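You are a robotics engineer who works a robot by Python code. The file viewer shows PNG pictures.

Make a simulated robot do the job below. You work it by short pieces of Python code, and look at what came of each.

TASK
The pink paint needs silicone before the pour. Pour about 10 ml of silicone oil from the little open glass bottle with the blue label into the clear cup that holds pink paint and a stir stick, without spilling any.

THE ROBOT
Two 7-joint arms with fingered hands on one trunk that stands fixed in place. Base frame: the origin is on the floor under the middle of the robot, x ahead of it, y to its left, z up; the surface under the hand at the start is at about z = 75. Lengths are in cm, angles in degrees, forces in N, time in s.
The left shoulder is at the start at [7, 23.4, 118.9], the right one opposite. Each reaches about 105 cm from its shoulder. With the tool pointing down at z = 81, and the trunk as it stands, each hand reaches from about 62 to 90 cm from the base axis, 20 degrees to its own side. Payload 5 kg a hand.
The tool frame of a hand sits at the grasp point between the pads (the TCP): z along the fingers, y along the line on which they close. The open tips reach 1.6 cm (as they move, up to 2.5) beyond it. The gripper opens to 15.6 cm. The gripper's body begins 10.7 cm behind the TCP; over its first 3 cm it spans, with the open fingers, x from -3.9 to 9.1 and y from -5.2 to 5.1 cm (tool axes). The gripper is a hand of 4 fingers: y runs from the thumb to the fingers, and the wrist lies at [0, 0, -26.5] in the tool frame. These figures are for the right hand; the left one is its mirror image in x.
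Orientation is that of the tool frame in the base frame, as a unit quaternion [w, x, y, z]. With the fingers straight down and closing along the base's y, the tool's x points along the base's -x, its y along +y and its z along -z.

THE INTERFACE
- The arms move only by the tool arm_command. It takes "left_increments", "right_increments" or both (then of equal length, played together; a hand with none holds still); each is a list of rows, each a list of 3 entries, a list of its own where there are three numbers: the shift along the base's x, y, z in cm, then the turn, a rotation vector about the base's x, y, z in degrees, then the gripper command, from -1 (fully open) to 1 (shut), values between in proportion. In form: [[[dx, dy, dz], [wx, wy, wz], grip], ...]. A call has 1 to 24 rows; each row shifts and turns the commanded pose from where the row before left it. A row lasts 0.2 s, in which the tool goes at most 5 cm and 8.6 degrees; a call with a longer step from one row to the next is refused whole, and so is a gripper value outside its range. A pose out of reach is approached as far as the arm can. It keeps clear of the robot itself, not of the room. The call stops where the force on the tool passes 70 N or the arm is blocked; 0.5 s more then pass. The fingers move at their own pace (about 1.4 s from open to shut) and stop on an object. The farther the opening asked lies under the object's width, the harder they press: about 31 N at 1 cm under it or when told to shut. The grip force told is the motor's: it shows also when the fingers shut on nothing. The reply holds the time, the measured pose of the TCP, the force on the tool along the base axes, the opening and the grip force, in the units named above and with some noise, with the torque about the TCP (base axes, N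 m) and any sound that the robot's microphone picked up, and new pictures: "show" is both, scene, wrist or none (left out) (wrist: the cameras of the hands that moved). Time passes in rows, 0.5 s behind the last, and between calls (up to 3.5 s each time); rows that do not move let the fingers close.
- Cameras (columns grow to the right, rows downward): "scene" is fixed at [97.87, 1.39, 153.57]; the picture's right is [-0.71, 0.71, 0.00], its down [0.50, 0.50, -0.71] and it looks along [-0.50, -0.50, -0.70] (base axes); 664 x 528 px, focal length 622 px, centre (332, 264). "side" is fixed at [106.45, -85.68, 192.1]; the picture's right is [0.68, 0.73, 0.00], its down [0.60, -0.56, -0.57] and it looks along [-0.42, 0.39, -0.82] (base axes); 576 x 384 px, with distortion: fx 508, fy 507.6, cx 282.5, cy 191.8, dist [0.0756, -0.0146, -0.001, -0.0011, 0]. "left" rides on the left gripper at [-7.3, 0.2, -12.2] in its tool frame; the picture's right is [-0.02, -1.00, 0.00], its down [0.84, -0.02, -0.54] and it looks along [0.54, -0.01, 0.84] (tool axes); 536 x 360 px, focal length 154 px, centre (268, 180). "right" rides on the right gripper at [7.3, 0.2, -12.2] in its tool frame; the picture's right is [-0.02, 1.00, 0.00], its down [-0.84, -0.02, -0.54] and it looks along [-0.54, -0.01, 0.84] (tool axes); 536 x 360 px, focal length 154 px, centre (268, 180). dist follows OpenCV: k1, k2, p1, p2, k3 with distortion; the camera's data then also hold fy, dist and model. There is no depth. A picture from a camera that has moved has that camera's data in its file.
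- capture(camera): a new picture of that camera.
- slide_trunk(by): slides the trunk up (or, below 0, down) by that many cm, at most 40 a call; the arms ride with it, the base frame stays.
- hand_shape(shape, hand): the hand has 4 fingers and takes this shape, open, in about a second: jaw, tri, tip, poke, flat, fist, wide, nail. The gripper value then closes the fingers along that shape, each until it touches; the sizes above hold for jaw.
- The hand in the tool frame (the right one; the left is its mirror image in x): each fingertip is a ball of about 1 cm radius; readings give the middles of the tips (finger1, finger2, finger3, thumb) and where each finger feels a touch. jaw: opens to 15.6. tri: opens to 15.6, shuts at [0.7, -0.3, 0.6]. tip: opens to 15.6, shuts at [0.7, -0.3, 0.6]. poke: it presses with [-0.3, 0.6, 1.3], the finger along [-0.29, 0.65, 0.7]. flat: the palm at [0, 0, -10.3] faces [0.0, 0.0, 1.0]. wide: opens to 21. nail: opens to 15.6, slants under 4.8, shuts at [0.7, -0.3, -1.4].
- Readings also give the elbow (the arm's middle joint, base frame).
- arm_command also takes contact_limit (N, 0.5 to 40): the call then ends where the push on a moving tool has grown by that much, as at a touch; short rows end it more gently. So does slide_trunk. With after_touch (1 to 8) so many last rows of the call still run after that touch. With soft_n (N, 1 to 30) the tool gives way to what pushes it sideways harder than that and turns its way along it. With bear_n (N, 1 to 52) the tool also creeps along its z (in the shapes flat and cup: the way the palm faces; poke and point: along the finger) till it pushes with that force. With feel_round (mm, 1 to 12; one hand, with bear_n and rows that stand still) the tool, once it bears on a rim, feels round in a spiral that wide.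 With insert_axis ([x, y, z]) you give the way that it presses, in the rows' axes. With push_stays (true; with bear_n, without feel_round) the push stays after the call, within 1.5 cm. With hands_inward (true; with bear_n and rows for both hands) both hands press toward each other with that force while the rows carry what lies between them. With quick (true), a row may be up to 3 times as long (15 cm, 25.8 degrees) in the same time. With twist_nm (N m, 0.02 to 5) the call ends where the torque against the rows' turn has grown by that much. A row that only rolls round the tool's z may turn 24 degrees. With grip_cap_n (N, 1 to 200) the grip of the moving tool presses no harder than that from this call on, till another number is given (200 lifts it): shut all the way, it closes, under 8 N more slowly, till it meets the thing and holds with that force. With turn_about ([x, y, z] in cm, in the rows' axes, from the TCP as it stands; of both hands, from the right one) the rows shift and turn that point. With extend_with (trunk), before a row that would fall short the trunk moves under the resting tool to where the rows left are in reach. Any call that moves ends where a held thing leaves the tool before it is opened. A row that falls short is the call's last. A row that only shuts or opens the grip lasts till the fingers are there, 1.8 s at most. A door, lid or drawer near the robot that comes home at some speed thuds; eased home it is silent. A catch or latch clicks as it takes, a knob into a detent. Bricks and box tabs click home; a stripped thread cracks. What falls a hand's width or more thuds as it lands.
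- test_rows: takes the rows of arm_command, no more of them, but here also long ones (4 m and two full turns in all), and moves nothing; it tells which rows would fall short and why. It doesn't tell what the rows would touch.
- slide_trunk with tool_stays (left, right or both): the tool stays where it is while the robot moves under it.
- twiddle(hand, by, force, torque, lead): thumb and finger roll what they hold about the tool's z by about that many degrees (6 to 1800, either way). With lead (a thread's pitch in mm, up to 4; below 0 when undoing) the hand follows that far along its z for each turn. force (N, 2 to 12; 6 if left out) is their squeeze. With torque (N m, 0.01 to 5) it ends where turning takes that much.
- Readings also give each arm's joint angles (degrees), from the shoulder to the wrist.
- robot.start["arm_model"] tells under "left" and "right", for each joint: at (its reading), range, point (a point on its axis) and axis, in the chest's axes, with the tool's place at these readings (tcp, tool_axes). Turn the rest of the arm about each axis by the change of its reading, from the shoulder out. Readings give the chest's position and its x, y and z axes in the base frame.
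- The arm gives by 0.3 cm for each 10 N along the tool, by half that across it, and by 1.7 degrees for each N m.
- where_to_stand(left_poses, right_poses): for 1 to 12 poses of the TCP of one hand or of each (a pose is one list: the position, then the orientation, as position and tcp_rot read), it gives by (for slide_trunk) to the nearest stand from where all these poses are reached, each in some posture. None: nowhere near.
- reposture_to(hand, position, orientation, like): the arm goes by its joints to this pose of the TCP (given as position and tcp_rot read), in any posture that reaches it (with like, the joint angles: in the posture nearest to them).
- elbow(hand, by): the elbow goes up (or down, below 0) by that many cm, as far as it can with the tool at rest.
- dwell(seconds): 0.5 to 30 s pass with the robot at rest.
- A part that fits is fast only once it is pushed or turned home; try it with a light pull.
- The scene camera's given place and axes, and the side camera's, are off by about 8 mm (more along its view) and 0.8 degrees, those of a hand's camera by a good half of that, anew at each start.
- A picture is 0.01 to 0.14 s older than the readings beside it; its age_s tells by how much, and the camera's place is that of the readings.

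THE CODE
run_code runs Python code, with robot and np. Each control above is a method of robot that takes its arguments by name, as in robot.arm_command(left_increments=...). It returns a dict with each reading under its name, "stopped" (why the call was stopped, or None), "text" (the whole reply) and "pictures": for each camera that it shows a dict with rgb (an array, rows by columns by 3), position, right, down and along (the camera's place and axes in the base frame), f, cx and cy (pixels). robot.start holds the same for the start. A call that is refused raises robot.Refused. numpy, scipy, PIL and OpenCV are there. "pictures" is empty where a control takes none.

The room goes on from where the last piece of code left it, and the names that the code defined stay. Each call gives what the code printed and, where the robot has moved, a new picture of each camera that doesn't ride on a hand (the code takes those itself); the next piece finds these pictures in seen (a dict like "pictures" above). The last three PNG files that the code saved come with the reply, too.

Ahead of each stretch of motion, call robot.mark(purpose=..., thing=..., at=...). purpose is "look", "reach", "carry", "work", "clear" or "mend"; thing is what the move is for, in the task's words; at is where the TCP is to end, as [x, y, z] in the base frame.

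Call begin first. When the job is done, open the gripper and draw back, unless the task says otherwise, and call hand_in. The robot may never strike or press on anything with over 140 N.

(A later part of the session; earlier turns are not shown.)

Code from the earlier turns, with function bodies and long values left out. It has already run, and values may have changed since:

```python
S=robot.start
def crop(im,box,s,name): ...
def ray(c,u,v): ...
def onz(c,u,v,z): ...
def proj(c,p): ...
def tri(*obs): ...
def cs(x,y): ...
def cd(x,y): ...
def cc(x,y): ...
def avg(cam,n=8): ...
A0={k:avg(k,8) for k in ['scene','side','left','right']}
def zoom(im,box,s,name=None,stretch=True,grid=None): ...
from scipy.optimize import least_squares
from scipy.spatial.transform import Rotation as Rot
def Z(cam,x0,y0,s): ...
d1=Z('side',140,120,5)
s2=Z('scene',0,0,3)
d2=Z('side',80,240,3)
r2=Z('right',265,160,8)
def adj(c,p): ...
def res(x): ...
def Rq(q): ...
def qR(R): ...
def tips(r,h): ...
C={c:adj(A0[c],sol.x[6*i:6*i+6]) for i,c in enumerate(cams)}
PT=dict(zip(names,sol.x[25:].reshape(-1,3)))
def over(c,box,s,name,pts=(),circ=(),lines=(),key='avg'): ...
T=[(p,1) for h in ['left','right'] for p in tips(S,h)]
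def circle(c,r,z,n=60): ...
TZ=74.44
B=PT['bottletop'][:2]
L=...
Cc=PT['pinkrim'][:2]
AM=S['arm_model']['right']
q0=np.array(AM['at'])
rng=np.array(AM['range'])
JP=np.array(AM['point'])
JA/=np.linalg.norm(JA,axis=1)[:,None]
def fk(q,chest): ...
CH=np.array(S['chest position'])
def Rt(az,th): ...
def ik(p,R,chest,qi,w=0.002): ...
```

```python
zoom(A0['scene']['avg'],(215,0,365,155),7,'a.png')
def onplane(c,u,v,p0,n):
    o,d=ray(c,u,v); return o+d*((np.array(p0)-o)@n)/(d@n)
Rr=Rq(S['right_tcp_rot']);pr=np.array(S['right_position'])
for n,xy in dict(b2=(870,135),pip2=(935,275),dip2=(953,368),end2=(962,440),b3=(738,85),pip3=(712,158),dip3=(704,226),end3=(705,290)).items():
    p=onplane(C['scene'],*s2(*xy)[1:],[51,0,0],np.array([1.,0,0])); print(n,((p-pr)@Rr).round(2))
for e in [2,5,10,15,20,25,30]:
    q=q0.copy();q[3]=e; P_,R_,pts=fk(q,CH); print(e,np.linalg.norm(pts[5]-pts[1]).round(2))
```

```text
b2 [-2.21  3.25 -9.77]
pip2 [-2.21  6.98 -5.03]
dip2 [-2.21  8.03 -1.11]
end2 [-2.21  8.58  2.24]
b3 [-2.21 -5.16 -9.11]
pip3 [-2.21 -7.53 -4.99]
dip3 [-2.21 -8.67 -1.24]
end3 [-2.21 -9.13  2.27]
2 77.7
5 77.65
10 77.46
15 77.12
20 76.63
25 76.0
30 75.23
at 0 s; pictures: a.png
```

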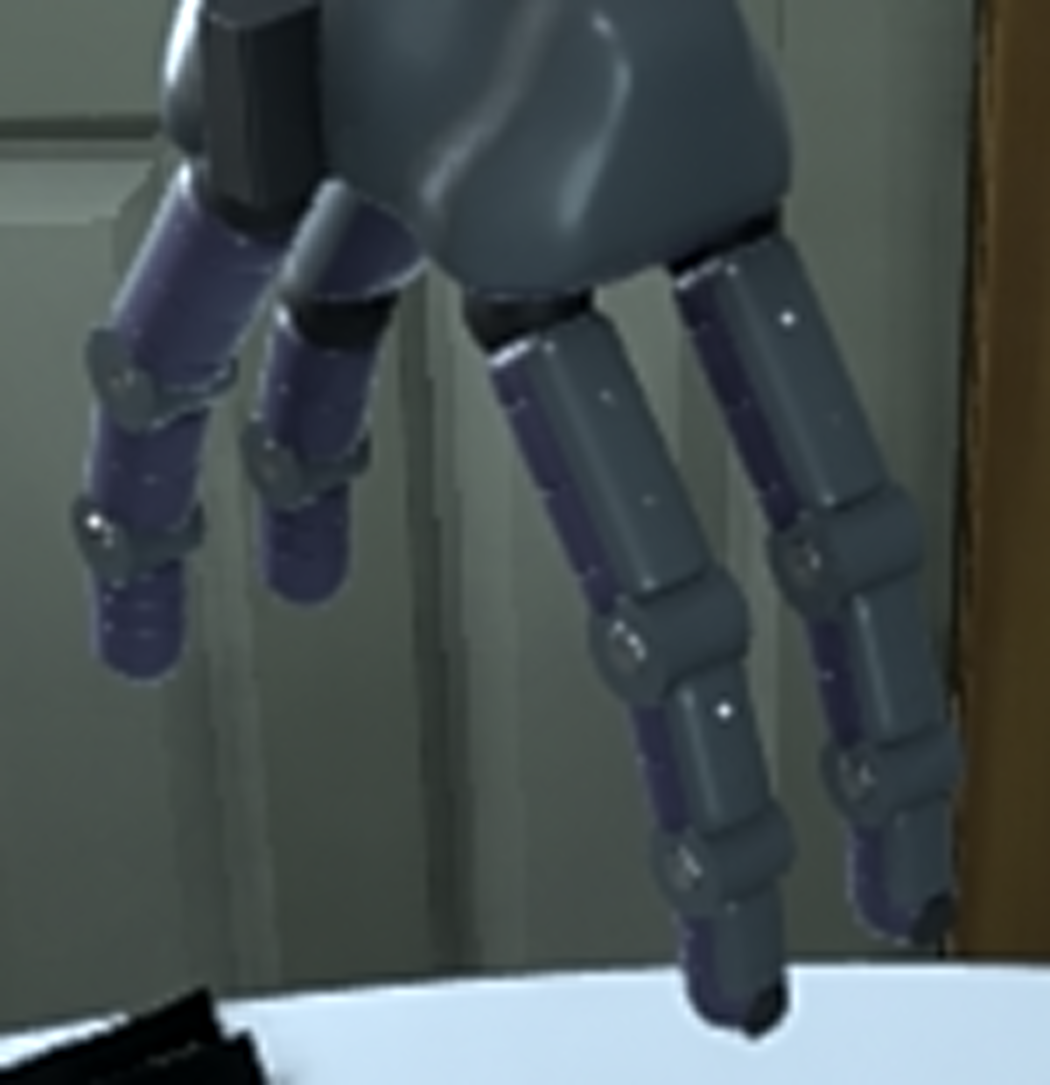

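```python
def seg(a,b,r0,r1=None,n=8):
    r1=r0 if r1 is None else r1
    return [np.r_[np.array(a)+(np.array(b)-np.array(a))*t,r0+(r1-r0)*t] for t in np.linspace(0,1,n)]
def hand_spheres(ty=3.6,tz=1.1,pip=5.4):
    s=[]
    for x in (2.2,-2.2):
        for g in (1,-1):
            s+=seg([x,g*3.3,-10.7],[x,g*pip,-4.4],1.35)+seg([x,g*pip,-4.4],[x,g*(ty+.6),tz-2],1.3,1.2,5)+seg([x,g*(ty+.6),tz-2],[x,g*ty,tz],1.1,1.0,4)
    for x in (2.2,-2.2):
        for y in (-3.7,0,3.7): s+=seg([x,y,-12],[x,y*.95,-16],2,2,4)
    s+=seg([0,0,-17],[0,0,-21],4.2,4.0,3)+seg([-4.9,0,-11.5],[-4.9,0,-15],1.5,1.5,3)+seg([7.4,0,-12],[7.6,0,-14],2,2,2)
    s+=[np.array([0,0,-26.5,7.0])]
    return np.array(s)
CYL={'dark':(*PT['darktop'][:2],2.1,85.8),'darkcap':(*PT['darktop'][:2],1.55,88.6),'white':(*PT['whitetop'][:2],3.2,86.7),'bluejar':(*PT['bluetop'][:2],4.5,80.6),
 'pinkjar':(*PT['pinkjar'][:2],3.3,80.1),'pinkcup':(*Cc,3.85,83.9),'small':(*PT['smallrim'][:2],3.1,81.4),'bluecup':(*PT['bluerim'][:2],3.85,83.9),'blackcup':(*PT['blackrim'][:2],3.85,83.9),
 'greencup':(*PT['greenrim'][:2],3.85,83.9),'whitecup':(28.5,-46.5,3.85,83.9),'far':(106,-45.4,2.6,88.5),'hub':(62.5,-76.8,4.2,115.5)}
CAP={'pinkstick':(np.r_[Cc+[1.5,-1.5],77],PT['pinkstick'],.9),'bluestick':(np.r_[PT['bluerim'][:2],77],PT['bluestick'],.9),'blackstick':(np.r_[PT['blackrim'][:2],77],PT['blackstick'],.9),'greenstick':(np.r_[PT['greenrim'][:2],77],PT['greenstick'],.9),
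 'leg1':(np.array([61,-75,102.]),PT['foot1'],1.1),'leg2':(np.array([65,-76.2,102.]),PT['foot2'],1.1)}
def clear(sp):
    o={}
    for n,(x,y,r,z) in CYL.items():
        dr=np.hypot(sp[:,0]-x,sp[:,1]-y)-r;dz=sp[:,2]-z
        d=np.where((dr<0)&(dz<0),np.maximum(dr,dz),np.hypot(dr.clip(0),dz.clip(0)))-sp[:,3]; o[n]=d.min()
    for n,(a,b,r) in CAP.items():
        t=(((sp[:,:3]-a)@(b-a))/((b-a)@(b-a))).clip(0,1); o[n]=(np.linalg.norm(sp[:,:3]-a-t[:,None]*(b-a),axis=1)-r-sp[:,3]).min()
    o['table']=(sp[:,2]-sp[:,3]-TZ).min()
    return o
def place(sp,p,R): return np.c_[sp[:,:3]@R.T+p,sp[:,3]]
def low(o,n=5): return {k:round(float(v),1) for k,v in sorted(o.items(),key=lambda t:t[1])[:n]}
HS=hand_spheres()
for th in (20,25,30,35,45,55):
  for az in (35,40,44,48):
    R=Rt(az,th);p=np.r_[B,77.9]-1.1*R[:,2]
    W=p-26.5*R[:,2]
    print(az,th,[round(float(np.linalg.norm(W-[7,-23.4,z])),1) for z in (105,100)],low(clear(place(HS,p,R))))
```

```text
35 20 [73.7, 72.7] {'dark': -0.2, 'darkcap': 0.3, 'table': 0.4, 'white': 0.4, 'hub': 2.1}
40 20 [75.8, 74.8] {'dark': 0.2, 'table': 0.4, 'darkcap': 0.7, 'hub': 0.8, 'white': 1.6}
44 20 [77.5, 76.5] {'leg2': -0.1, 'hub': 0.2, 'table': 0.4, 'dark': 0.6, 'darkcap': 1.1}
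48 20 [79.3, 78.3] {'leg2': -1.6, 'hub': -0.0, 'table': 0.4, 'dark': 1.0, 'darkcap': 1.6}
35 25 [73.5, 72.6] {'dark': -0.2, 'darkcap': 0.3, 'white': 0.4, 'table': 0.5, 'bluejar': 2.7}
40 25 [75.5, 74.7] {'dark': 0.1, 'table': 0.5, 'darkcap': 0.7, 'white': 1.5, 'hub': 1.7}
44 25 [77.2, 76.4] {'leg2': 0.4, 'table': 0.5, 'dark': 0.5, 'darkcap': 1.0, 'hub': 1.1}
48 25 [78.9, 78.1] {'leg2': -0.8, 'table': 0.5, 'dark': 0.9, 'hub': 0.9, 'darkcap': 1.4}
35 30 [73.5, 72.8] {'dark': -0.1, 'darkcap': 0.4, 'white': 0.4, 'table': 0.6, 'bluejar': 2.6}
40 30 [75.4, 74.7] {'dark': 0.1, 'table': 0.6, 'darkcap': 0.7, 'white': 1.5, 'leg2': 2.6}
44 30 [77.0, 76.3] {'dark': 0.4, 'table': 0.6, 'darkcap': 0.9, 'leg2': 1.3, 'hub': 2.2}
48 30 [78.6, 78.0] {'leg2': 0.3, 'table': 0.6, 'dark': 0.7, 'darkcap': 1.3, 'hub': 2.0}
35 35 [73.6, 73.1] {'dark': -0.0, 'white': 0.5, 'darkcap': 0.5, 'table': 0.7, 'bluejar': 2.5}
40 35 [75.5, 74.9] {'dark': 0.1, 'table': 0.7, 'darkcap': 0.7, 'white': 1.5, 'bluejar': 2.7}
44 35 [77.0, 76.4] {'dark': 0.4, 'table': 0.7, 'darkcap': 0.9, 'white': 2.4, 'leg2': 2.6}
48 35 [78.5, 78.0] {'dark': 0.6, 'table': 0.7, 'darkcap': 1.2, 'leg2': 1.8, 'bluejar': 2.8}
35 45 [74.4, 74.1] {'dark': -0.1, 'darkcap': 0.5, 'white': 0.6, 'table': 0.9, 'bluejar': 2.3}
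40 45 [76.0, 75.7] {'dark': 0.4, 'table': 0.9, 'darkcap': 0.9, 'white': 1.6, 'bluejar': 2.5}
44 45 [77.3, 77.0] {'dark': 0.4, 'table': 0.9, 'darkcap': 1.0, 'white': 2.4, 'bluejar': 2.6}
48 45 [78.6, 78.3] {'dark': 0.5, 'table': 0.9, 'darkcap': 1.1, 'bluejar': 2.6, 'white': 3.1}
35 55 [75.8, 75.7] {'dark': -0.2, 'darkcap': 0.3, 'table': 1.2, 'white': 1.6, 'bluejar': 2.1}
40 55 [77.1, 76.9] {'dark': 0.3, 'darkcap': 0.9, 'table': 1.2, 'white': 2.2, 'bluejar': 2.2}
44 55 [78.1, 78.0] {'dark': 0.7, 'table': 1.2, 'darkcap': 1.3, 'bluejar': 2.3, 'white': 2.7}
48 55 [79.2, 79.0] {'dark': 0.7, 'table': 1.2, 'darkcap': 1.2, 'bluejar': 2.4, 'white': 3.3}
at 0 s; pictures: none, as the robot has not moved
```

```python
P_,R_,pts=fk(q0,CH); ax=JA[5]; W=pts[5]
def ring(c,a,r):
    a=a/np.linalg.norm(a); u=np.cross(a,[.1,.2,1]);u/=np.linalg.norm(u);v=np.cross(a,u);t=np.linspace(0,2*np.pi,50)
    return c+r*(np.outer(np.cos(t),u)+np.outer(np.sin(t),v))
over(C['side'],(0,0,260,220),5,'a.png',pts=[(p,.5) for p in pts]+[(W+ax*k,.2) for k in (-12,-8,-4,4,8)],lines=[pts[:6],ring(W+ax*4,ax,4.5),ring(W-ax*4,ax,4.5),ring(W-ax*9,ax,4.5)])
R=Rt(40,30);p=np.r_[B,77.9]-1.1*R[:,2]
ch=CH-[0,0,17]
rs=np.random.RandomState(0);seen_=[]
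for i in range(40):
    qi=rng[:,0]+rs.rand(7)*(rng[:,1]-rng[:,0])
    q,e=ik(p,R,ch,qi)
    if e<.1: 
        pts=fk(q,ch)[2]; a6=np.cross(pts[5]-pts[3],R[:,2])
        print(q.round(0),'elbow',pts[3].round(1))
```

```text
[  57.   45.  -30.   32.  -72.   67. -170.] elbow [ 30.1 -47.3  90.2]
[  95.   55. -135.   45.   13.   52.  171.] elbow [ 29.4 -50.7 101.8]
[ 74.  10.  89.  45. 163.  91. 170.] elbow [ 39.8 -32.7  92.8]
[ 59.  18.  33.  49.  38. -89.  21.] elbow [ 36.7 -35.9  87.6]
[  60.   49.  -47.   33.  -57.   63. -171.] elbow [ 29.5 -48.6  91.7]
[  60.   49.  -47.   33.  -57.   63. -171.] elbow [ 29.5 -48.6  91.7]
[ 91.  13. 105.  34. -43. -83.  -4.] elbow [ 40.5 -34.5 102.1]
[ 82.  10.  81.  38. -17. -88.   1.] elbow [ 40.8 -32.9  98. ]
[  54.   37.    2.   31. -103.   75. -169.] elbow [ 31.7 -44.4  88.1]
[ 50.  35.   0.  54.  74. -76.  31.] elbow [ 31.1 -43.8  86.3]
[  59.   49.  -44.   32.  -59.   64. -171.] elbow [ 29.6 -48.4  91.5]
[  55.   30.   22.   33. -123.   80. -171.] elbow [ 33.  -42.2  87.3]
[ 57.  51. -33.  54. 105. -63.  31.] elbow [ 28.1 -49.6  91.4]
[ 96.  13. 128.  53. 120.  82. 154.] elbow [ 40.8 -33.6 103.4]
[ 51.  44. -17.  54.  91. -69.  32.] elbow [ 29.1 -47.4  88.5]
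[ 60.  17.  34.  49.  36. -89.  20.] elbow [ 36.8 -35.7  87.8]
[ 50.  39.  -6.  54.  81. -73.  32.] elbow [ 30.2 -45.3  86.9]
[  60.   50.  -47.   33.  -57.   63. -171.] elbow [ 29.5 -48.6  91.7]
[  60.   49.  -47.   33.  -57.   63. -171.] elbow [ 29.5 -48.6  91.7]
[ 81.  10.  79.  39. -15. -89.   2.] elbow [ 40.7 -32.8  97.6]
[105.  20. 146.  54.  99.  73. 151.] elbow [ 38.9 -37.3 107.6]
[ 78.  58. -76.  51. 135. -54.  23.] elbow [ 28.2 -51.4  98.3]
[  60.   49.  -47.   33.  -57.   63. -171.] elbow [ 29.5 -48.5  91.7]
[  95.   55. -135.   45.   13.   52.  171.] elbow [ 29.4 -50.7 101.8]
[  55.   30.   22.   33. -123.   80. -171.] elbow [ 33.  -42.2  87.3]
[ 50.  36.  -1.  54.  75. -76.  31.] elbow [ 31.  -44.   86.3]
[ 106.   45. -146.   38. -163.  -55.    1.] elbow [ 33.  -46.8 106.8]
[ 68.  12.  51.  45.  16. -91.  13.] elbow [ 39.1 -33.3  91.3]
[  95.   55. -135.   45.   13.   52.  171.] elbow [ 29.4 -50.7 101.8]
[105.  20. 146.  54.  99.  73. 151.] elbow [ 38.9 -37.3 107.6]
[ 100.   52. -146.   47.   23.   52.  167.] elbow [ 30.  -50.2 103.5]
[  92.   56. -103.   47.  156.  -52.   16.] elbow [ 29.4 -50.7 102.2]
[105.  20. 146.  54.  99.  73. 151.] elbow [ 38.9 -37.3 107.6]
at 0 s; pictures: a.png
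```

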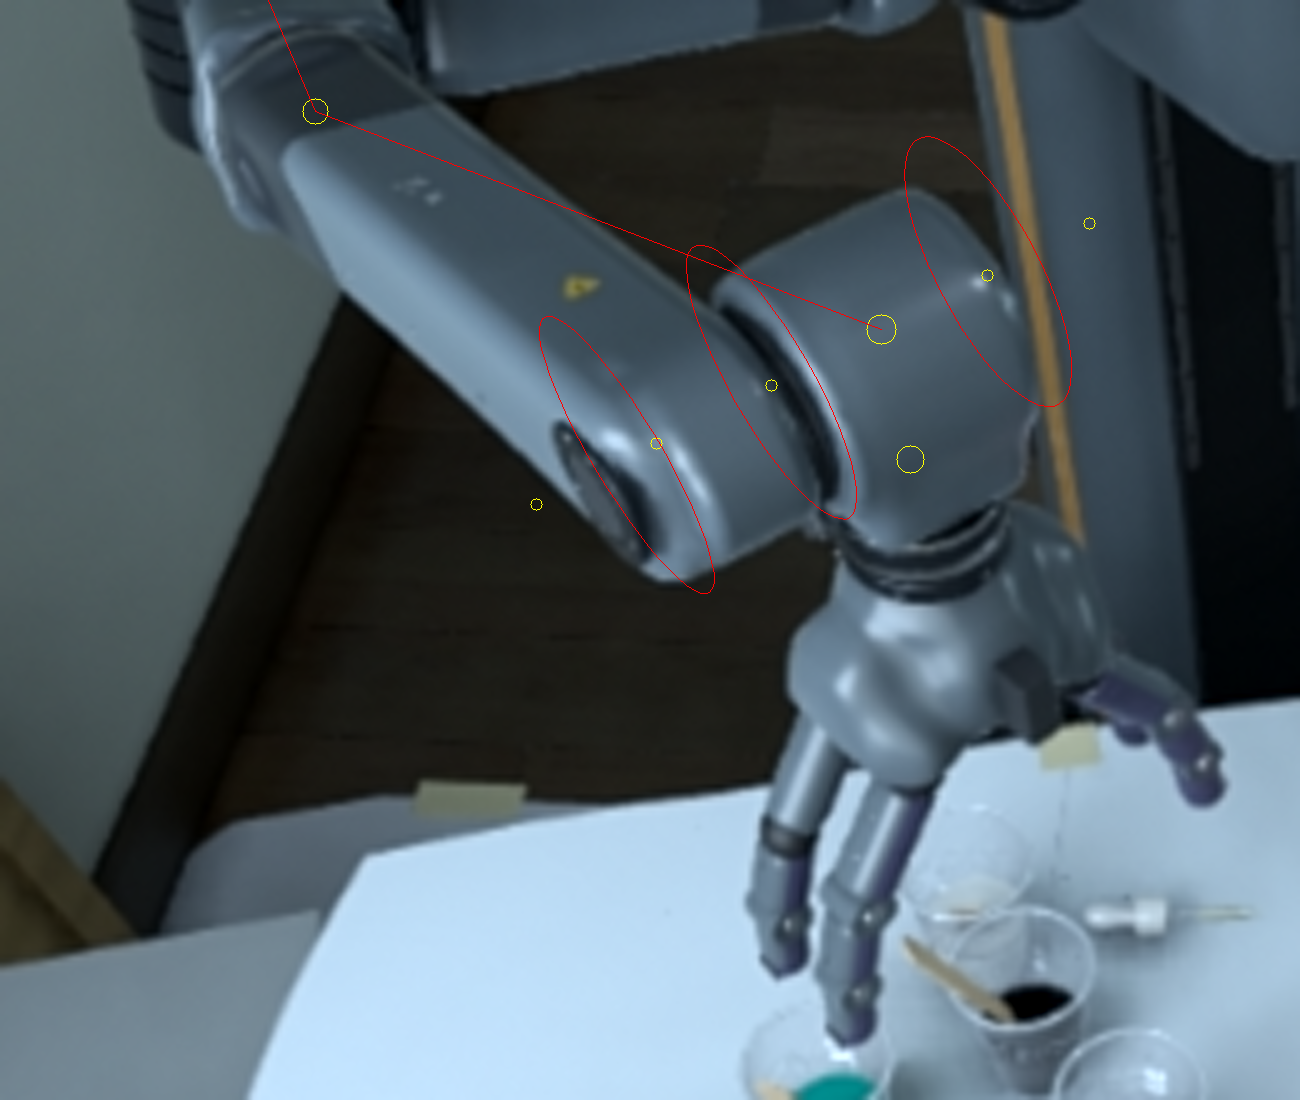

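```python
import inspect
for az,th in [(42,30),(44,30),(46,30),(44,25),(42,35)]:
    R=Rt(az,th);p=np.r_[B,77.9]-1.1*R[:,2]
    rv=np.degrees(Rot.from_matrix(R@Rr.T).as_rotvec())
    t=robot.test_rows(right_increments=[[list(map(float,p-pr)),list(map(float,rv)),0.3]])
    print(az,th,t['text'],robot.where_to_stand(right_poses=[list(map(float,p))+qR(R)])['by'])
print(t.keys())
def frames(q,chest):
    R=np.eye(3);t=np.zeros(3);F=[]
    for i in range(7):
        Ri=Rot.from_rotvec(JA[i]*np.radians(q[i]-q0[i])).as_matrix()
        t=R@(JP[i]-Ri@JP[i])+t; R=R@Ri; F.append((R.copy(),t+chest))
    return F
W0=JP[5]; up5=np.cross(JA[4],JA[5]); FE=W0-6.8*JA[5]
ARM={2:seg(JP[2],JP[3],6.5,6.5),3:seg(JP[3],JP[4],7,5.5,4),
 4:seg(JP[4]+1.5*up5,FE+1.3*up5,4.5,3.4,10)+seg(JP[4]-1.5*up5,FE-1.3*up5,4.5,3.4,10)+seg(FE,FE,4.2,4.2,1),
 5:seg(W0-1*JA[5],W0+1*JA[5],5.2,5.2,2)}
HS=hand_spheres()[:-1]
def arm_sph(q,chest):
    F=frames(q,chest); return np.vstack([place(np.array(s),F[i][1],F[i][0]) for i,s in ARM.items()])
R=Rt(42,30);p=np.r_[B,77.9]-1.1*R[:,2]
for dz in (12,16,20):
  ch=CH-[0,0,dz]
  for qi in ([57,51,-33,54,105,-63,31],[78,58,-76,51,135,-54,23],[92,56,-103,47,156,-52,16],[91,13,105,34,-43,-83,-4]):
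    q,e=ik(p,R,ch,np.array(qi,float)); print(dz,q.round(0),round(e,2),fk(q,ch)[2][3].round(0),low(clear(arm_sph(q,ch)),4))
```

```text
42 30 right hand would fall short: row 1 (row 1: joint 3 at its end (1 is at the shoulder); short by 6.0 cm and 16.0 degrees; the last pose is in reach with the trunk moved by -5.0 cm; with extend_with the robot looks for a place from which the rows are in reach)
right fingertips at the last pose, as now bent (base frame): [[93.5, -55.1, 80.1], [91.9, -56.6, 76.3], [80.2, -43.7, 76.3], [81.8, -42.2, 80.1]] None
44 30 right hand would fall short: row 1 (row 1: joint 3 at its end (1 is at the shoulder); short by 10.4 cm and 30.0 degrees; the last pose is in reach with the trunk moved by -10.0 cm; with extend_with the robot looks for a place from which the rows are in reach)
right fingertips at the last pose, as now bent (base frame): [[93.7, -54.9, 80.1], [92.1, -56.4, 76.3], [80.0, -43.9, 76.3], [81.6, -42.4, 80.1]] None
46 30 right hand would fall short: row 1 (row 1: joint 3 at its end (1 is at the shoulder); short by 13.2 cm and 37.0 degrees; the last pose is in reach with the trunk moved by -10.0 cm; with extend_with the robot looks for a place from which the rows are in reach)
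right fingertips at the last pose, as now bent (base frame): [[93.9, -54.7, 80.1], [92.4, -56.2, 76.3], [79.8, -44.2, 76.3], [81.4, -42.6, 80.1]] None
44 25 right hand would fall short: row 1 (row 1: joint 3 at its end (1 is at the shoulder); short by 12.8 cm and 37.0 degrees; the last pose is in reach with the trunk moved by -10.0 cm; with extend_with the robot looks for a place from which the rows are in reach)
right fingertips at the last pose, as now bent (base frame): [[93.6, -55.0, 80.1], [92.2, -56.3, 76.1], [80.1, -43.8, 76.1], [81.5, -42.5, 80.1]] None
42 35 right hand would fall short: row 1 (row 1: joint 3 at its end (1 is at the shoulder); short by 4.8 cm and 13.0 degrees; the last pose is in reach with the trunk moved by -5.0 cm; with extend_with the robot looks for a place from which the rows are in reach)
right fingertips at the last pose, as now bent (base frame): [[93.6, -55.0, 80.0], [91.8, -56.7, 76.4], [80.1, -43.8, 76.4], [82.0, -42.1, 80.0]] None
dict_keys(['stopped', 'text', 'right hand would fall short', 'right fingertips at the last pose, as now bent (base frame)', 'pictures'])
12 [ 57.  47. -33.  45. 105. -64.  23.] 0.0 [ 30. -48.  96.] {'bluestick': 0.3, 'blackstick': 0.8, 'leg2': 3.1, 'hub': 3.7}
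12 [ 74.  52. -73.  41. 137. -57.  15.] 0.0 [ 30. -49. 101.] {'leg2': 3.2, 'hub': 3.7, 'bluestick': 4.3, 'blackstick': 5.4}
12 [ 85.  50. -98.  36. 159. -56.   8.] 0.0 [ 32. -48. 104.] {'leg2': 3.3, 'hub': 3.7, 'bluestick': 6.6, 'leg1': 6.6}
12 [ 86.  19. 106.  23. -41. -80.  -5.] 0.0 [ 39. -38. 104.] {'leg2': 3.5, 'hub': 3.8, 'leg1': 6.6, 'white': 8.7}
16 [ 58.  49. -33.  49. 105. -65.  27.] 0.0 [ 29. -49.  93.] {'blackstick': -1.6, 'bluestick': -1.4, 'whitecup': 1.7, 'blackcup': 2.2}
16 [ 77.  55. -74.  45. 136. -57.  19.] 0.0 [ 29. -50.  99.] {'bluestick': 3.0, 'leg2': 3.1, 'blackstick': 3.2, 'hub': 3.7}
16 [  90.   53. -101.   41.  157.  -56.   12.] 0.0 [ 31. -50. 102.] {'leg2': 3.2, 'hub': 3.7, 'bluestick': 5.5, 'blackstick': 6.4}
16 [ 90.  16. 105.  28. -42. -83.  -4.] 0.0 [ 40. -36. 102.] {'leg2': 3.4, 'hub': 3.8, 'leg1': 6.6, 'pinkstick': 7.7}
20 [ 60.  50. -34.  52. 104. -67.  31.] 0.0 [ 29. -49.  90.] {'blackstick': -3.5, 'bluestick': -2.9, 'whitecup': -1.2, 'blackcup': -0.4}
20 [ 81.  57. -75.  48. 134. -58.  24.] 0.0 [ 29. -51.  96.] {'blackstick': 1.0, 'bluestick': 1.7, 'leg2': 3.1, 'hub': 3.7}
20 [  94.   55. -103.   45.  155.  -56.   16.] 0.0 [ 30. -50. 100.] {'leg2': 3.2, 'hub': 3.7, 'bluestick': 4.2, 'blackstick': 4.4}
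20 [ 93.  15. 104.  32. -44. -85.  -3.] 0.0 [ 40. -35. 100.] {'leg2': 3.4, 'hub': 3.8, 'pinkstick': 6.5, 'leg1': 6.6}
at 0 s; pictures: scene, side
```

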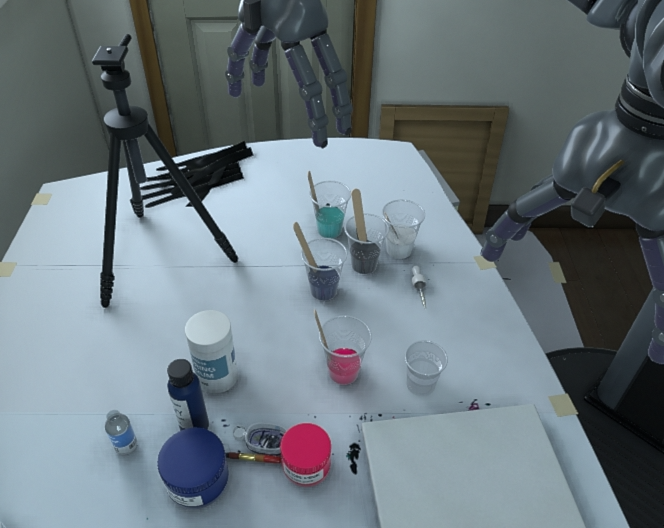

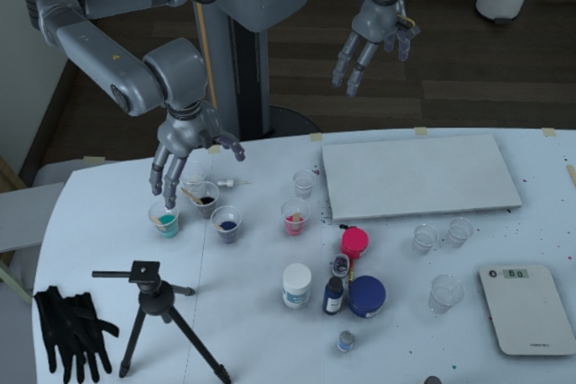

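```python
def allclear(q,ch,HS_=None):
    P_,R_,_=fk(q,ch); return clear(np.vstack([arm_sph(q,ch),place(HS if HS_ is None else HS_,P_,R_)]))
HO=hand_spheres(8.8,.6,7.3)[:-1]
pA=np.array([83,-46.,109]);RA=Rt(38,30)
for qi in ([78,58,-76,51,135,-54,23],[85,56,-80,60,140,-52,16],[92,56,-90,60,150,-52,16]):
    qA,e=ik(pA,RA,CH,np.array(qi,float)); print(qA.round(0),e,fk(qA,CH)[2][[3,5]].round(0))
qA,e=ik(pA,RA,CH,np.array([85,56,-80,60,140,-52,16.]))
for s in np.linspace(0,1,11):
    q=q0+(qA-q0)*s; P_,R_,pts=fk(q,CH)
    d=pA-pr; t=np.clip((P_-pr)@d/(d@d),0,1)
    print(round(s,1),P_.round(0),round(np.linalg.norm(P_-pr-t*d)),pts[5].round(0),low(allclear(q,CH,HO),3))
print(low(allclear(qA,CH-[0,0,13],HO)))
```

```text
[ 88.  70. -77.  76. 124. -51.  47.] 0.000965250072849034 [[ 22. -55. 119.]
 [ 65. -60. 122.]]
[ 94.  70. -85.  75. 127. -50.  45.] 0.000983945710802577 [[ 22. -55. 120.]
 [ 65. -60. 122.]]
[103.  70. -97.  75. 133. -48.  43.] 0.0010875420011043039 [[ 22. -55. 122.]
 [ 65. -60. 122.]]
0.0 [ 49. -56. 110.] 0 [ 49. -56. 137.] {'hub': 11.0, 'leg1': 14.4, 'leg2': 17.8}
0.1 [ 55. -48. 114.] 7 [ 48. -59. 137.] {'hub': 14.4, 'leg1': 18.2, 'bluestick': 19.4}
0.2 [ 62. -44. 122.] 14 [ 48. -62. 137.] {'hub': 16.9, 'leg1': 24.8, 'pinkstick': 26.0}
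0.3 [ 67. -46. 132.] 23 [ 48. -65. 136.] {'hub': 14.3, 'leg1': 25.5, 'leg2': 27.5}
0.4 [ 71. -53. 139.] 30 [ 50. -67. 134.] {'hub': 12.0, 'leg1': 23.0, 'leg2': 25.1}
0.5 [ 75. -61. 140.] 33 [ 51. -69. 131.] {'hub': 10.0, 'leg1': 21.1, 'leg2': 23.0}
0.6 [ 79. -68. 136.] 34 [ 54. -69. 129.] {'hub': 9.0, 'leg1': 19.7, 'leg2': 21.5}
0.7 [ 83. -70. 128.] 30 [ 57. -69. 126.] {'hub': 6.7, 'leg1': 18.8, 'leg2': 19.0}
0.8 [ 86. -66. 119.] 23 [ 60. -67. 124.] {'hub': 4.7, 'leg2': 15.3, 'leg1': 16.5}
0.9 [ 86. -58. 112.] 12 [ 63. -64. 123.] {'hub': 5.2, 'leg2': 16.0, 'leg1': 16.5}
1.0 [ 83. -46. 109.] 0 [ 65. -60. 122.] {'hub': 8.2, 'darkcap': 17.6, 'leg1': 18.2}
{'darkcap': 5.5, 'hub': 6.7, 'dark': 7.6, 'white': 8.9, 'leg1': 9.8}
at 0 s; pictures: none, as the robot has not moved
```

```python
def pathinfo(qA,n=13):
    pA=fk(qA,CH)[0]; d=pA-pr; dev=0;cl=99
    for s in np.linspace(0,1,n):
        q=q0+(qA-q0)*s; P_,R_,pts=fk(q,CH); t=np.clip((P_-pr)@d/(d@d),0,1)
        dev=max(dev,np.linalg.norm(P_-pr-t*d))
        if s>.15: cl=min(cl,min(allclear(q,CH,HO).values()))
    return dev,cl
out=[]
import itertools,time
t0=time.time()
for x,y,z,az,th in itertools.product([84,90],[-46,-38],[114,122,130],[0,20,35],[10,30]):
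    qA,e=ik(np.array([x,y,z],float),Rt(az,th),CH,np.array([70,70,-60,70,100,-40,40.]))
    if e<.05 and qA[5]<-12:
        dev,cl=pathinfo(qA,9); out.append((round(dev,1),round(cl,1),(x,y,z,az,th),qA.round(0)))
for o in sorted(out,key=lambda o:o[0])[:25]: print(o)
print(time.time()-t0)
```

```text
(np.float64(15.4), np.float64(16.1), (84, -38, 130, 0, 10), array([ 56.,  58., -34., 106.,  32., -53., 130.]))
(np.float64(16.4), np.float64(15.5), (90, -38, 130, 0, 10), array([ 63.,  50., -39.,  93.,  31., -50., 126.]))
(np.float64(16.7), np.float64(18.8), (84, -46, 130, 0, 10), array([ 58.,  67., -36., 101.,  42., -44., 126.]))
(np.float64(17.6), np.float64(10.1), (84, -38, 122, 0, 10), array([ 38.,  47., -19., 108.,  22., -52., 123.]))
(np.float64(17.6), np.float64(10.7), (90, -38, 122, 0, 10), array([ 48.,  45., -28.,  95.,  23., -47., 123.]))
(np.float64(17.8), np.float64(16.0), (90, -46, 130, 0, 10), array([ 65.,  57., -40.,  89.,  41., -44., 119.]))
(np.float64(19.6), np.float64(12.6), (90, -46, 122, 0, 10), array([ 49.,  52., -27.,  91.,  34., -41., 118.]))
(np.float64(19.7), np.float64(6.1), (90, -38, 114, 0, 10), array([ 36.,  34., -17.,  95.,  16., -44., 115.]))
(np.float64(20.4), np.float64(11.9), (84, -46, 122, 0, 10), array([ 35.,  53., -13., 104.,  33., -46., 116.]))
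(np.float64(20.4), np.float64(3.4), (84, -38, 114, 0, 10), array([ 26.,  33.,  -9., 108.,  15., -49., 112.]))
(np.float64(20.4), np.float64(17.6), (84, -38, 122, 20, 10), array([ 61.,  74., -50., 104.,  69., -25., 106.]))
(np.float64(20.7), np.float64(19.0), (84, -38, 130, 20, 10), array([ 73.,  71., -52., 101.,  75., -34., 102.]))
(np.float64(21.1), np.float64(16.1), (84, -38, 114, 20, 10), array([ 41.,  71., -36., 104.,  62., -20., 105.]))
(np.float64(22.1), np.float64(18.6), (84, -38, 130, 0, 30), array([ 85.,  58., -57.,  96.,  57., -69., 124.]))
(np.float64(22.2), np.float64(18.5), (84, -46, 130, 0, 30), array([ 86.,  63., -57.,  91.,  63., -65., 115.]))
(np.float64(22.3), np.float64(17.9), (84, -38, 122, 0, 30), array([ 74.,  62., -55., 102.,  52., -63., 128.]))
(np.float64(22.3), np.float64(14.5), (90, -38, 122, 20, 10), array([ 67.,  63., -52.,  91.,  73., -27.,  97.]))
(np.float64(22.4), np.float64(16.8), (84, -38, 114, 0, 30), array([ 63.,  64., -52., 104.,  45., -56., 132.]))
(np.float64(22.4), np.float64(8.4), (90, -46, 114, 0, 10), array([ 36.,  42., -15.,  92.,  27., -39., 109.]))
(np.float64(22.5), np.float64(13.0), (90, -38, 114, 20, 10), array([ 55.,  62., -47.,  92.,  69., -22.,  96.]))
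(np.float64(22.5), np.float64(16.0), (90, -38, 130, 20, 10), array([ 78.,  61., -54.,  88.,  77., -35.,  95.]))
(np.float64(22.6), np.float64(14.0), (90, -38, 114, 0, 30), array([ 68.,  55., -55.,  91.,  45., -55., 127.]))
(np.float64(22.6), np.float64(15.0), (90, -38, 122, 0, 30), array([ 79.,  53., -58.,  88.,  51., -61., 123.]))
(np.float64(22.6), np.float64(15.5), (90, -38, 130, 0, 30), array([ 89.,  50., -61.,  82.,  56., -66., 120.]))
(np.float64(22.7), np.float64(15.3), (90, -46, 130, 0, 30), array([ 91.,  54., -61.,  77.,  62., -62., 111.]))
15.919769048690796
at 0 s; pictures: none, as the robot has not moved
```

```python
from scipy.optimize import minimize
RG=Rt(43,30);pG=np.r_[B,77.9]-1.1*RG[:,2]
def dev_only(qA,n=11):
    pA=fk(qA,CH)[0]; d=pA-pr; o=[]
    for s in np.linspace(.1,.9,n):
        P_=fk(q0+(qA-q0)*s,CH)[0]; t=np.clip((P_-pr)@d/(d@d),0,1); o.append(np.linalg.norm(P_-pr-t*d))
    return np.array(o)
def cost(q):
    P_,R_,pts=fk(q,CH)
    ang=np.degrees(np.linalg.norm(Rot.from_matrix(R_@RG.T).as_rotvec()))
    return np.linalg.norm(P_-(pG+[0,0,30]))+ang*.4
cons=[dict(type='ineq',fun=lambda q:17.5-dev_only(q)),dict(type='ineq',fun=lambda q:-30-q[5]),dict(type='ineq',fun=lambda q:fk(q,CH)[2][3][2]-114),
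      dict(type='ineq',fun=lambda q:fk(q,CH)[2][5][1]+54)]
for qi in ([73,71,-52,101,75,-34,102],[85,58,-57,96,57,-69,124],[61,74,-50,104,69,-25,106]):
    s=minimize(cost,np.array(qi,float),constraints=cons,method='SLSQP',bounds=[(a+10,b-10) for a,b in rng],options=dict(maxiter=150))
    q=s.x;P_,R_,pts=fk(q,CH)
    print(s.success,round(s.fun,1),q.round(0),P_.round(0),'z',R_[:,2].round(2),'x',R_[:,0].round(2),pts[[3,5]].round(0).tolist(),pathinfo(q),low(allclear(q,CH-[0,0,13],HO),3))
```

```text
True 16.5 [ 100.   73. -107.   94.   44.  -30.  123.] [ 86. -50. 108.] z [ 0.9  -0.06 -0.44] x [0.43 0.36 0.83] [[20.0, -56.0, 120.0], [63.0, -48.0, 120.0]] (np.float64(17.48266279123251), np.float64(11.713799223132842)) {'darkcap': 2.9, 'dark': 5.0, 'white': 8.3}
True 16.4 [ 104.   72. -111.   94.   45.  -30.  123.] [ 86. -50. 108.] z [ 0.89 -0.06 -0.45] x [0.44 0.37 0.82] [[20.0, -56.0, 121.0], [63.0, -48.0, 120.0]] (np.float64(17.481033168935955), np.float64(11.684027349661473)) {'darkcap': 2.9, 'dark': 4.9, 'white': 8.4}
True 16.4 [ 104.   72. -111.   94.   45.  -30.  123.] [ 86. -50. 108.] z [ 0.89 -0.06 -0.45] x [0.44 0.37 0.82] [[20.0, -56.0, 121.0], [63.0, -48.0, 120.0]] (np.float64(17.481036607855305), np.float64(11.684067211104045)) {'darkcap': 2.9, 'dark': 4.9, 'white': 8.4}
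at 0 s; pictures: none, as the robot has not moved
```

```python
pA=np.array([86,-49.,112]);RA=Rt(-4,25)
qA,e=ik(pA,RA,CH,np.array([102,72,-107,94,44,-32,130.]));print(qA.round(1),e,pathinfo(qA),fk(qA,CH)[2][[3,5]].round(0))
for s in np.linspace(0,1,11):
    q=q0+(qA-q0)*s; P_,R_,pts=fk(q,CH); print(round(s,1),P_.round(0),pts[5].round(0),low(allclear(q,CH,HO),2))
from scipy.spatial.transform import Slerp
def interp(p0,R0,p1,R1,n,ease=True):
    sl=Slerp([0,1],Rot.from_matrix([R0,R1])); s=np.linspace(0,1,n+1)[1:]
    if ease: s=0.5*s+0.5*(0.5-0.5*np.cos(np.pi*s))
    return [(p0+(p1-p0)*t,sl(min(t,1)).as_matrix()) for t in s]
def simulate(path,q,ch,HS_=None,every=2):
    for i,(p,R) in enumerate(path):
        q,e=ik(p,R,ch,q)
        if i%every==0 or i==len(path)-1: print(i,q.round(0),round(e,2),fk(q,ch)[2][3].round(0),low(allclear(q,ch,HS_),4))
    return q
ch=CH-[0,0,13]
q=simulate(interp(pA-[0,0,13],RA,pG+[0,0,14],RG,10)+interp(pG+[0,0,14],RG,pG,RG,6),qA,ch)
```

```text
[ 101.3   73.7 -104.2   96.6   45.2  -33.1  144.3] 0.00030780660449340557 (np.float64(17.464991795435107), np.float64(12.876292257991045)) [[ 20. -56. 121.]
 [ 62. -47. 123.]]
0.0 [ 49. -56. 110.] [ 49. -56. 137.] {'hub': 11.0, 'leg1': 14.4}
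0.1 [ 54. -50. 110.] [ 48. -57. 135.] {'hub': 13.0, 'leg1': 15.5}
0.2 [ 59. -45. 113.] [ 49. -58. 133.] {'hub': 16.5, 'bluestick': 17.9}
0.3 [ 64. -42. 117.] [ 49. -58. 132.] {'hub': 14.3, 'pinkstick': 19.3}
0.4 [ 69. -41. 122.] [ 51. -58. 130.] {'hub': 13.0, 'leg1': 22.4}
0.5 [ 74. -42. 126.] [ 52. -57. 128.] {'hub': 12.9, 'leg1': 21.4}
0.6 [ 78. -44. 128.] [ 54. -56. 127.] {'hub': 13.9, 'leg1': 21.5}
0.7 [ 82. -46. 127.] [ 57. -54. 126.] {'hub': 16.1, 'leg1': 22.6}
0.8 [ 85. -48. 123.] [ 59. -52. 125.] {'hub': 17.7, 'blackstick': 24.1}
0.9 [ 86. -49. 118.] [ 61. -50. 124.] {'hub': 19.1, 'bluestick': 24.3}
1.0 [ 86. -49. 112.] [ 62. -47. 123.] {'hub': 20.4, 'darkcap': 21.4}
0 [ 102.   74. -105.   96.   50.  -31.  138.] 0.0 [ 20. -56. 108.] {'darkcap': 8.2, 'dark': 10.6, 'white': 10.9, 'pinkstick': 11.6}
2 [ 103.   74. -105.   93.   72.  -26.  114.] 0.0 [ 19. -56. 108.] {'darkcap': 6.8, 'dark': 9.2, 'white': 9.8, 'bluestick': 12.5}
4 [ 99.  72. -97.  84. 106. -31.  74.] 0.0 [ 21. -56. 108.] {'darkcap': 5.2, 'dark': 7.6, 'white': 8.8, 'hub': 9.4}
6 [ 93.  67. -87.  69. 126. -44.  46.] 0.0 [ 24. -54. 107.] {'darkcap': 3.8, 'hub': 5.7, 'dark': 6.0, 'white': 7.8}
8 [ 90.  60. -82.  54. 133. -57.  31.] 0.0 [ 27. -52. 106.] {'darkcap': 3.1, 'hub': 3.9, 'dark': 5.0, 'leg2': 5.9}
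10 [ 88.  57. -80.  48. 135. -61.  26.] 0.0 [ 29. -51. 106.] {'darkcap': 2.1, 'dark': 3.4, 'hub': 3.6, 'leg2': 4.9}
12 [ 83.  56. -79.  46. 138. -59.  21.] 0.0 [ 29. -51. 104.] {'darkcap': 1.1, 'dark': 1.1, 'white': 2.9, 'hub': 3.6}
14 [ 78.  53. -78.  41. 140. -59.  16.] 0.0 [ 30. -49. 102.] {'dark': 0.3, 'darkcap': 0.9, 'white': 2.2, 'table': 2.2}
15 [ 77.  52. -77.  39. 140. -59.  14.] 0.0 [ 31. -49. 101.] {'dark': 0.3, 'table': 0.6, 'darkcap': 0.9, 'white': 2.2}
at 0 s; pictures: none, as the robot has not moved
```

```python
fl=lambda v:[float(x) for x in v]
robot.mark(purpose='reach',thing='little glass bottle with the blue label',at=fl(pG.round(1)))
r=robot.reposture_to(hand='right',position=fl(pA),orientation=qR(RA),like=fl(qA))
print(r['text'])
```

```text
t: 5.0
left_position: [52.69, -9.16, 112.36]
left_tcp_rot: [0.001, 0.0, 1.0, 0.0]
left_ft_force: [-0.3, 0.0, -2.2]
left_ft_torque: [-0.03, -0.01, 0.02]
left_width: 15.6
left_grip_force: 0.0
left_shape: jaw
left_fingertips: [[-2.17, 8.87, 0.59], [2.18, 8.77, 0.56], [2.16, -8.76, 0.59], [-2.21, -8.82, 0.59]]
left_joint angles: [107.8, 16.6, -86.8, 81.7, -74.0, 100.5, -22.9]
left_elbow: [39.64, 30.26, 130.18]
right_position: [85.83, -48.95, 111.82]
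right_tcp_rot: [0.019, 0.843, -0.03, 0.537]
right_ft_force: [0.4, 0.5, -2.5]
right_ft_torque: [-0.03, -0.33, -0.03]
right_width: 15.57
right_grip_force: 0.0
right_shape: jaw
right_fingertips: [[2.19, 8.69, 0.62], [-2.18, 8.7, 0.57], [-2.16, -8.68, 0.69], [2.17, -8.79, 0.6]]
right_joint angles: [90.3, 74.0, -92.1, 96.7, 44.1, -34.8, 142.2]
right_elbow: [19.87, -55.97, 119.37]
trunk travel left (down, up): [-58.1, 35.9]
chest position: [-0.15, -0.09, 119.49]
chest axes: [[1.0, 0.0, 0.0001], [0.0, 1.0, 0.0001], [-0.0001, -0.0001, 1.0]]
at 5 s; pictures: scene, side
```

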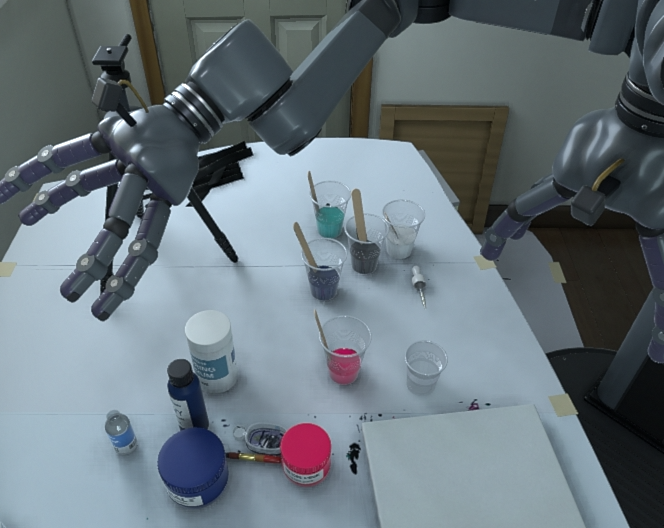

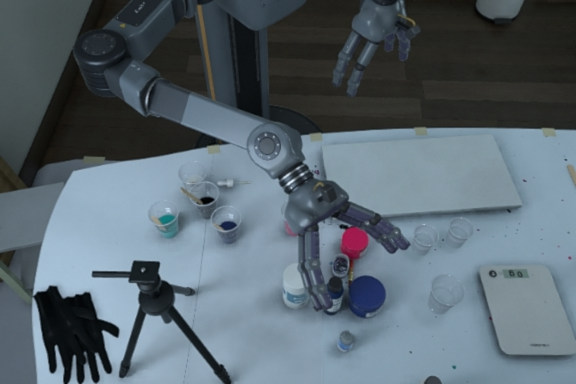

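```python
rA=r
A1={k:avg(k,5) for k in ['right','scene','side']}
zoom(A1['right']['avg'],(0,0,536,360),2,'a.png')
def sync(c,k):
    d=dict(C[k]); d['avg']=c['avg']; d['rgb']=c['rgb']; return d
qn=np.array(r['right_joint angles']);chn=np.array(r['chest position'])
print(fk(qn,chn)[0],r['right_position'])
sp=np.vstack([arm_sph(qn,chn),place(HO,np.array(r['right_position']),Rq(r['right_tcp_rot']))])
over(sync(A1['scene'],'scene'),(0,0,480,340),3,'b.png',[(s[:3],s[3]) for s in sp[::2]])
over(sync(A1['side'],'side'),(60,0,440,330),3,'c.png',[(s[:3],s[3]) for s in sp[::2]])
```

```text
[ 85.76764346 -49.04853672 111.76387914] [85.83, -48.95, 111.82]
at 5 s; pictures: a.png, b.png, c.png
```

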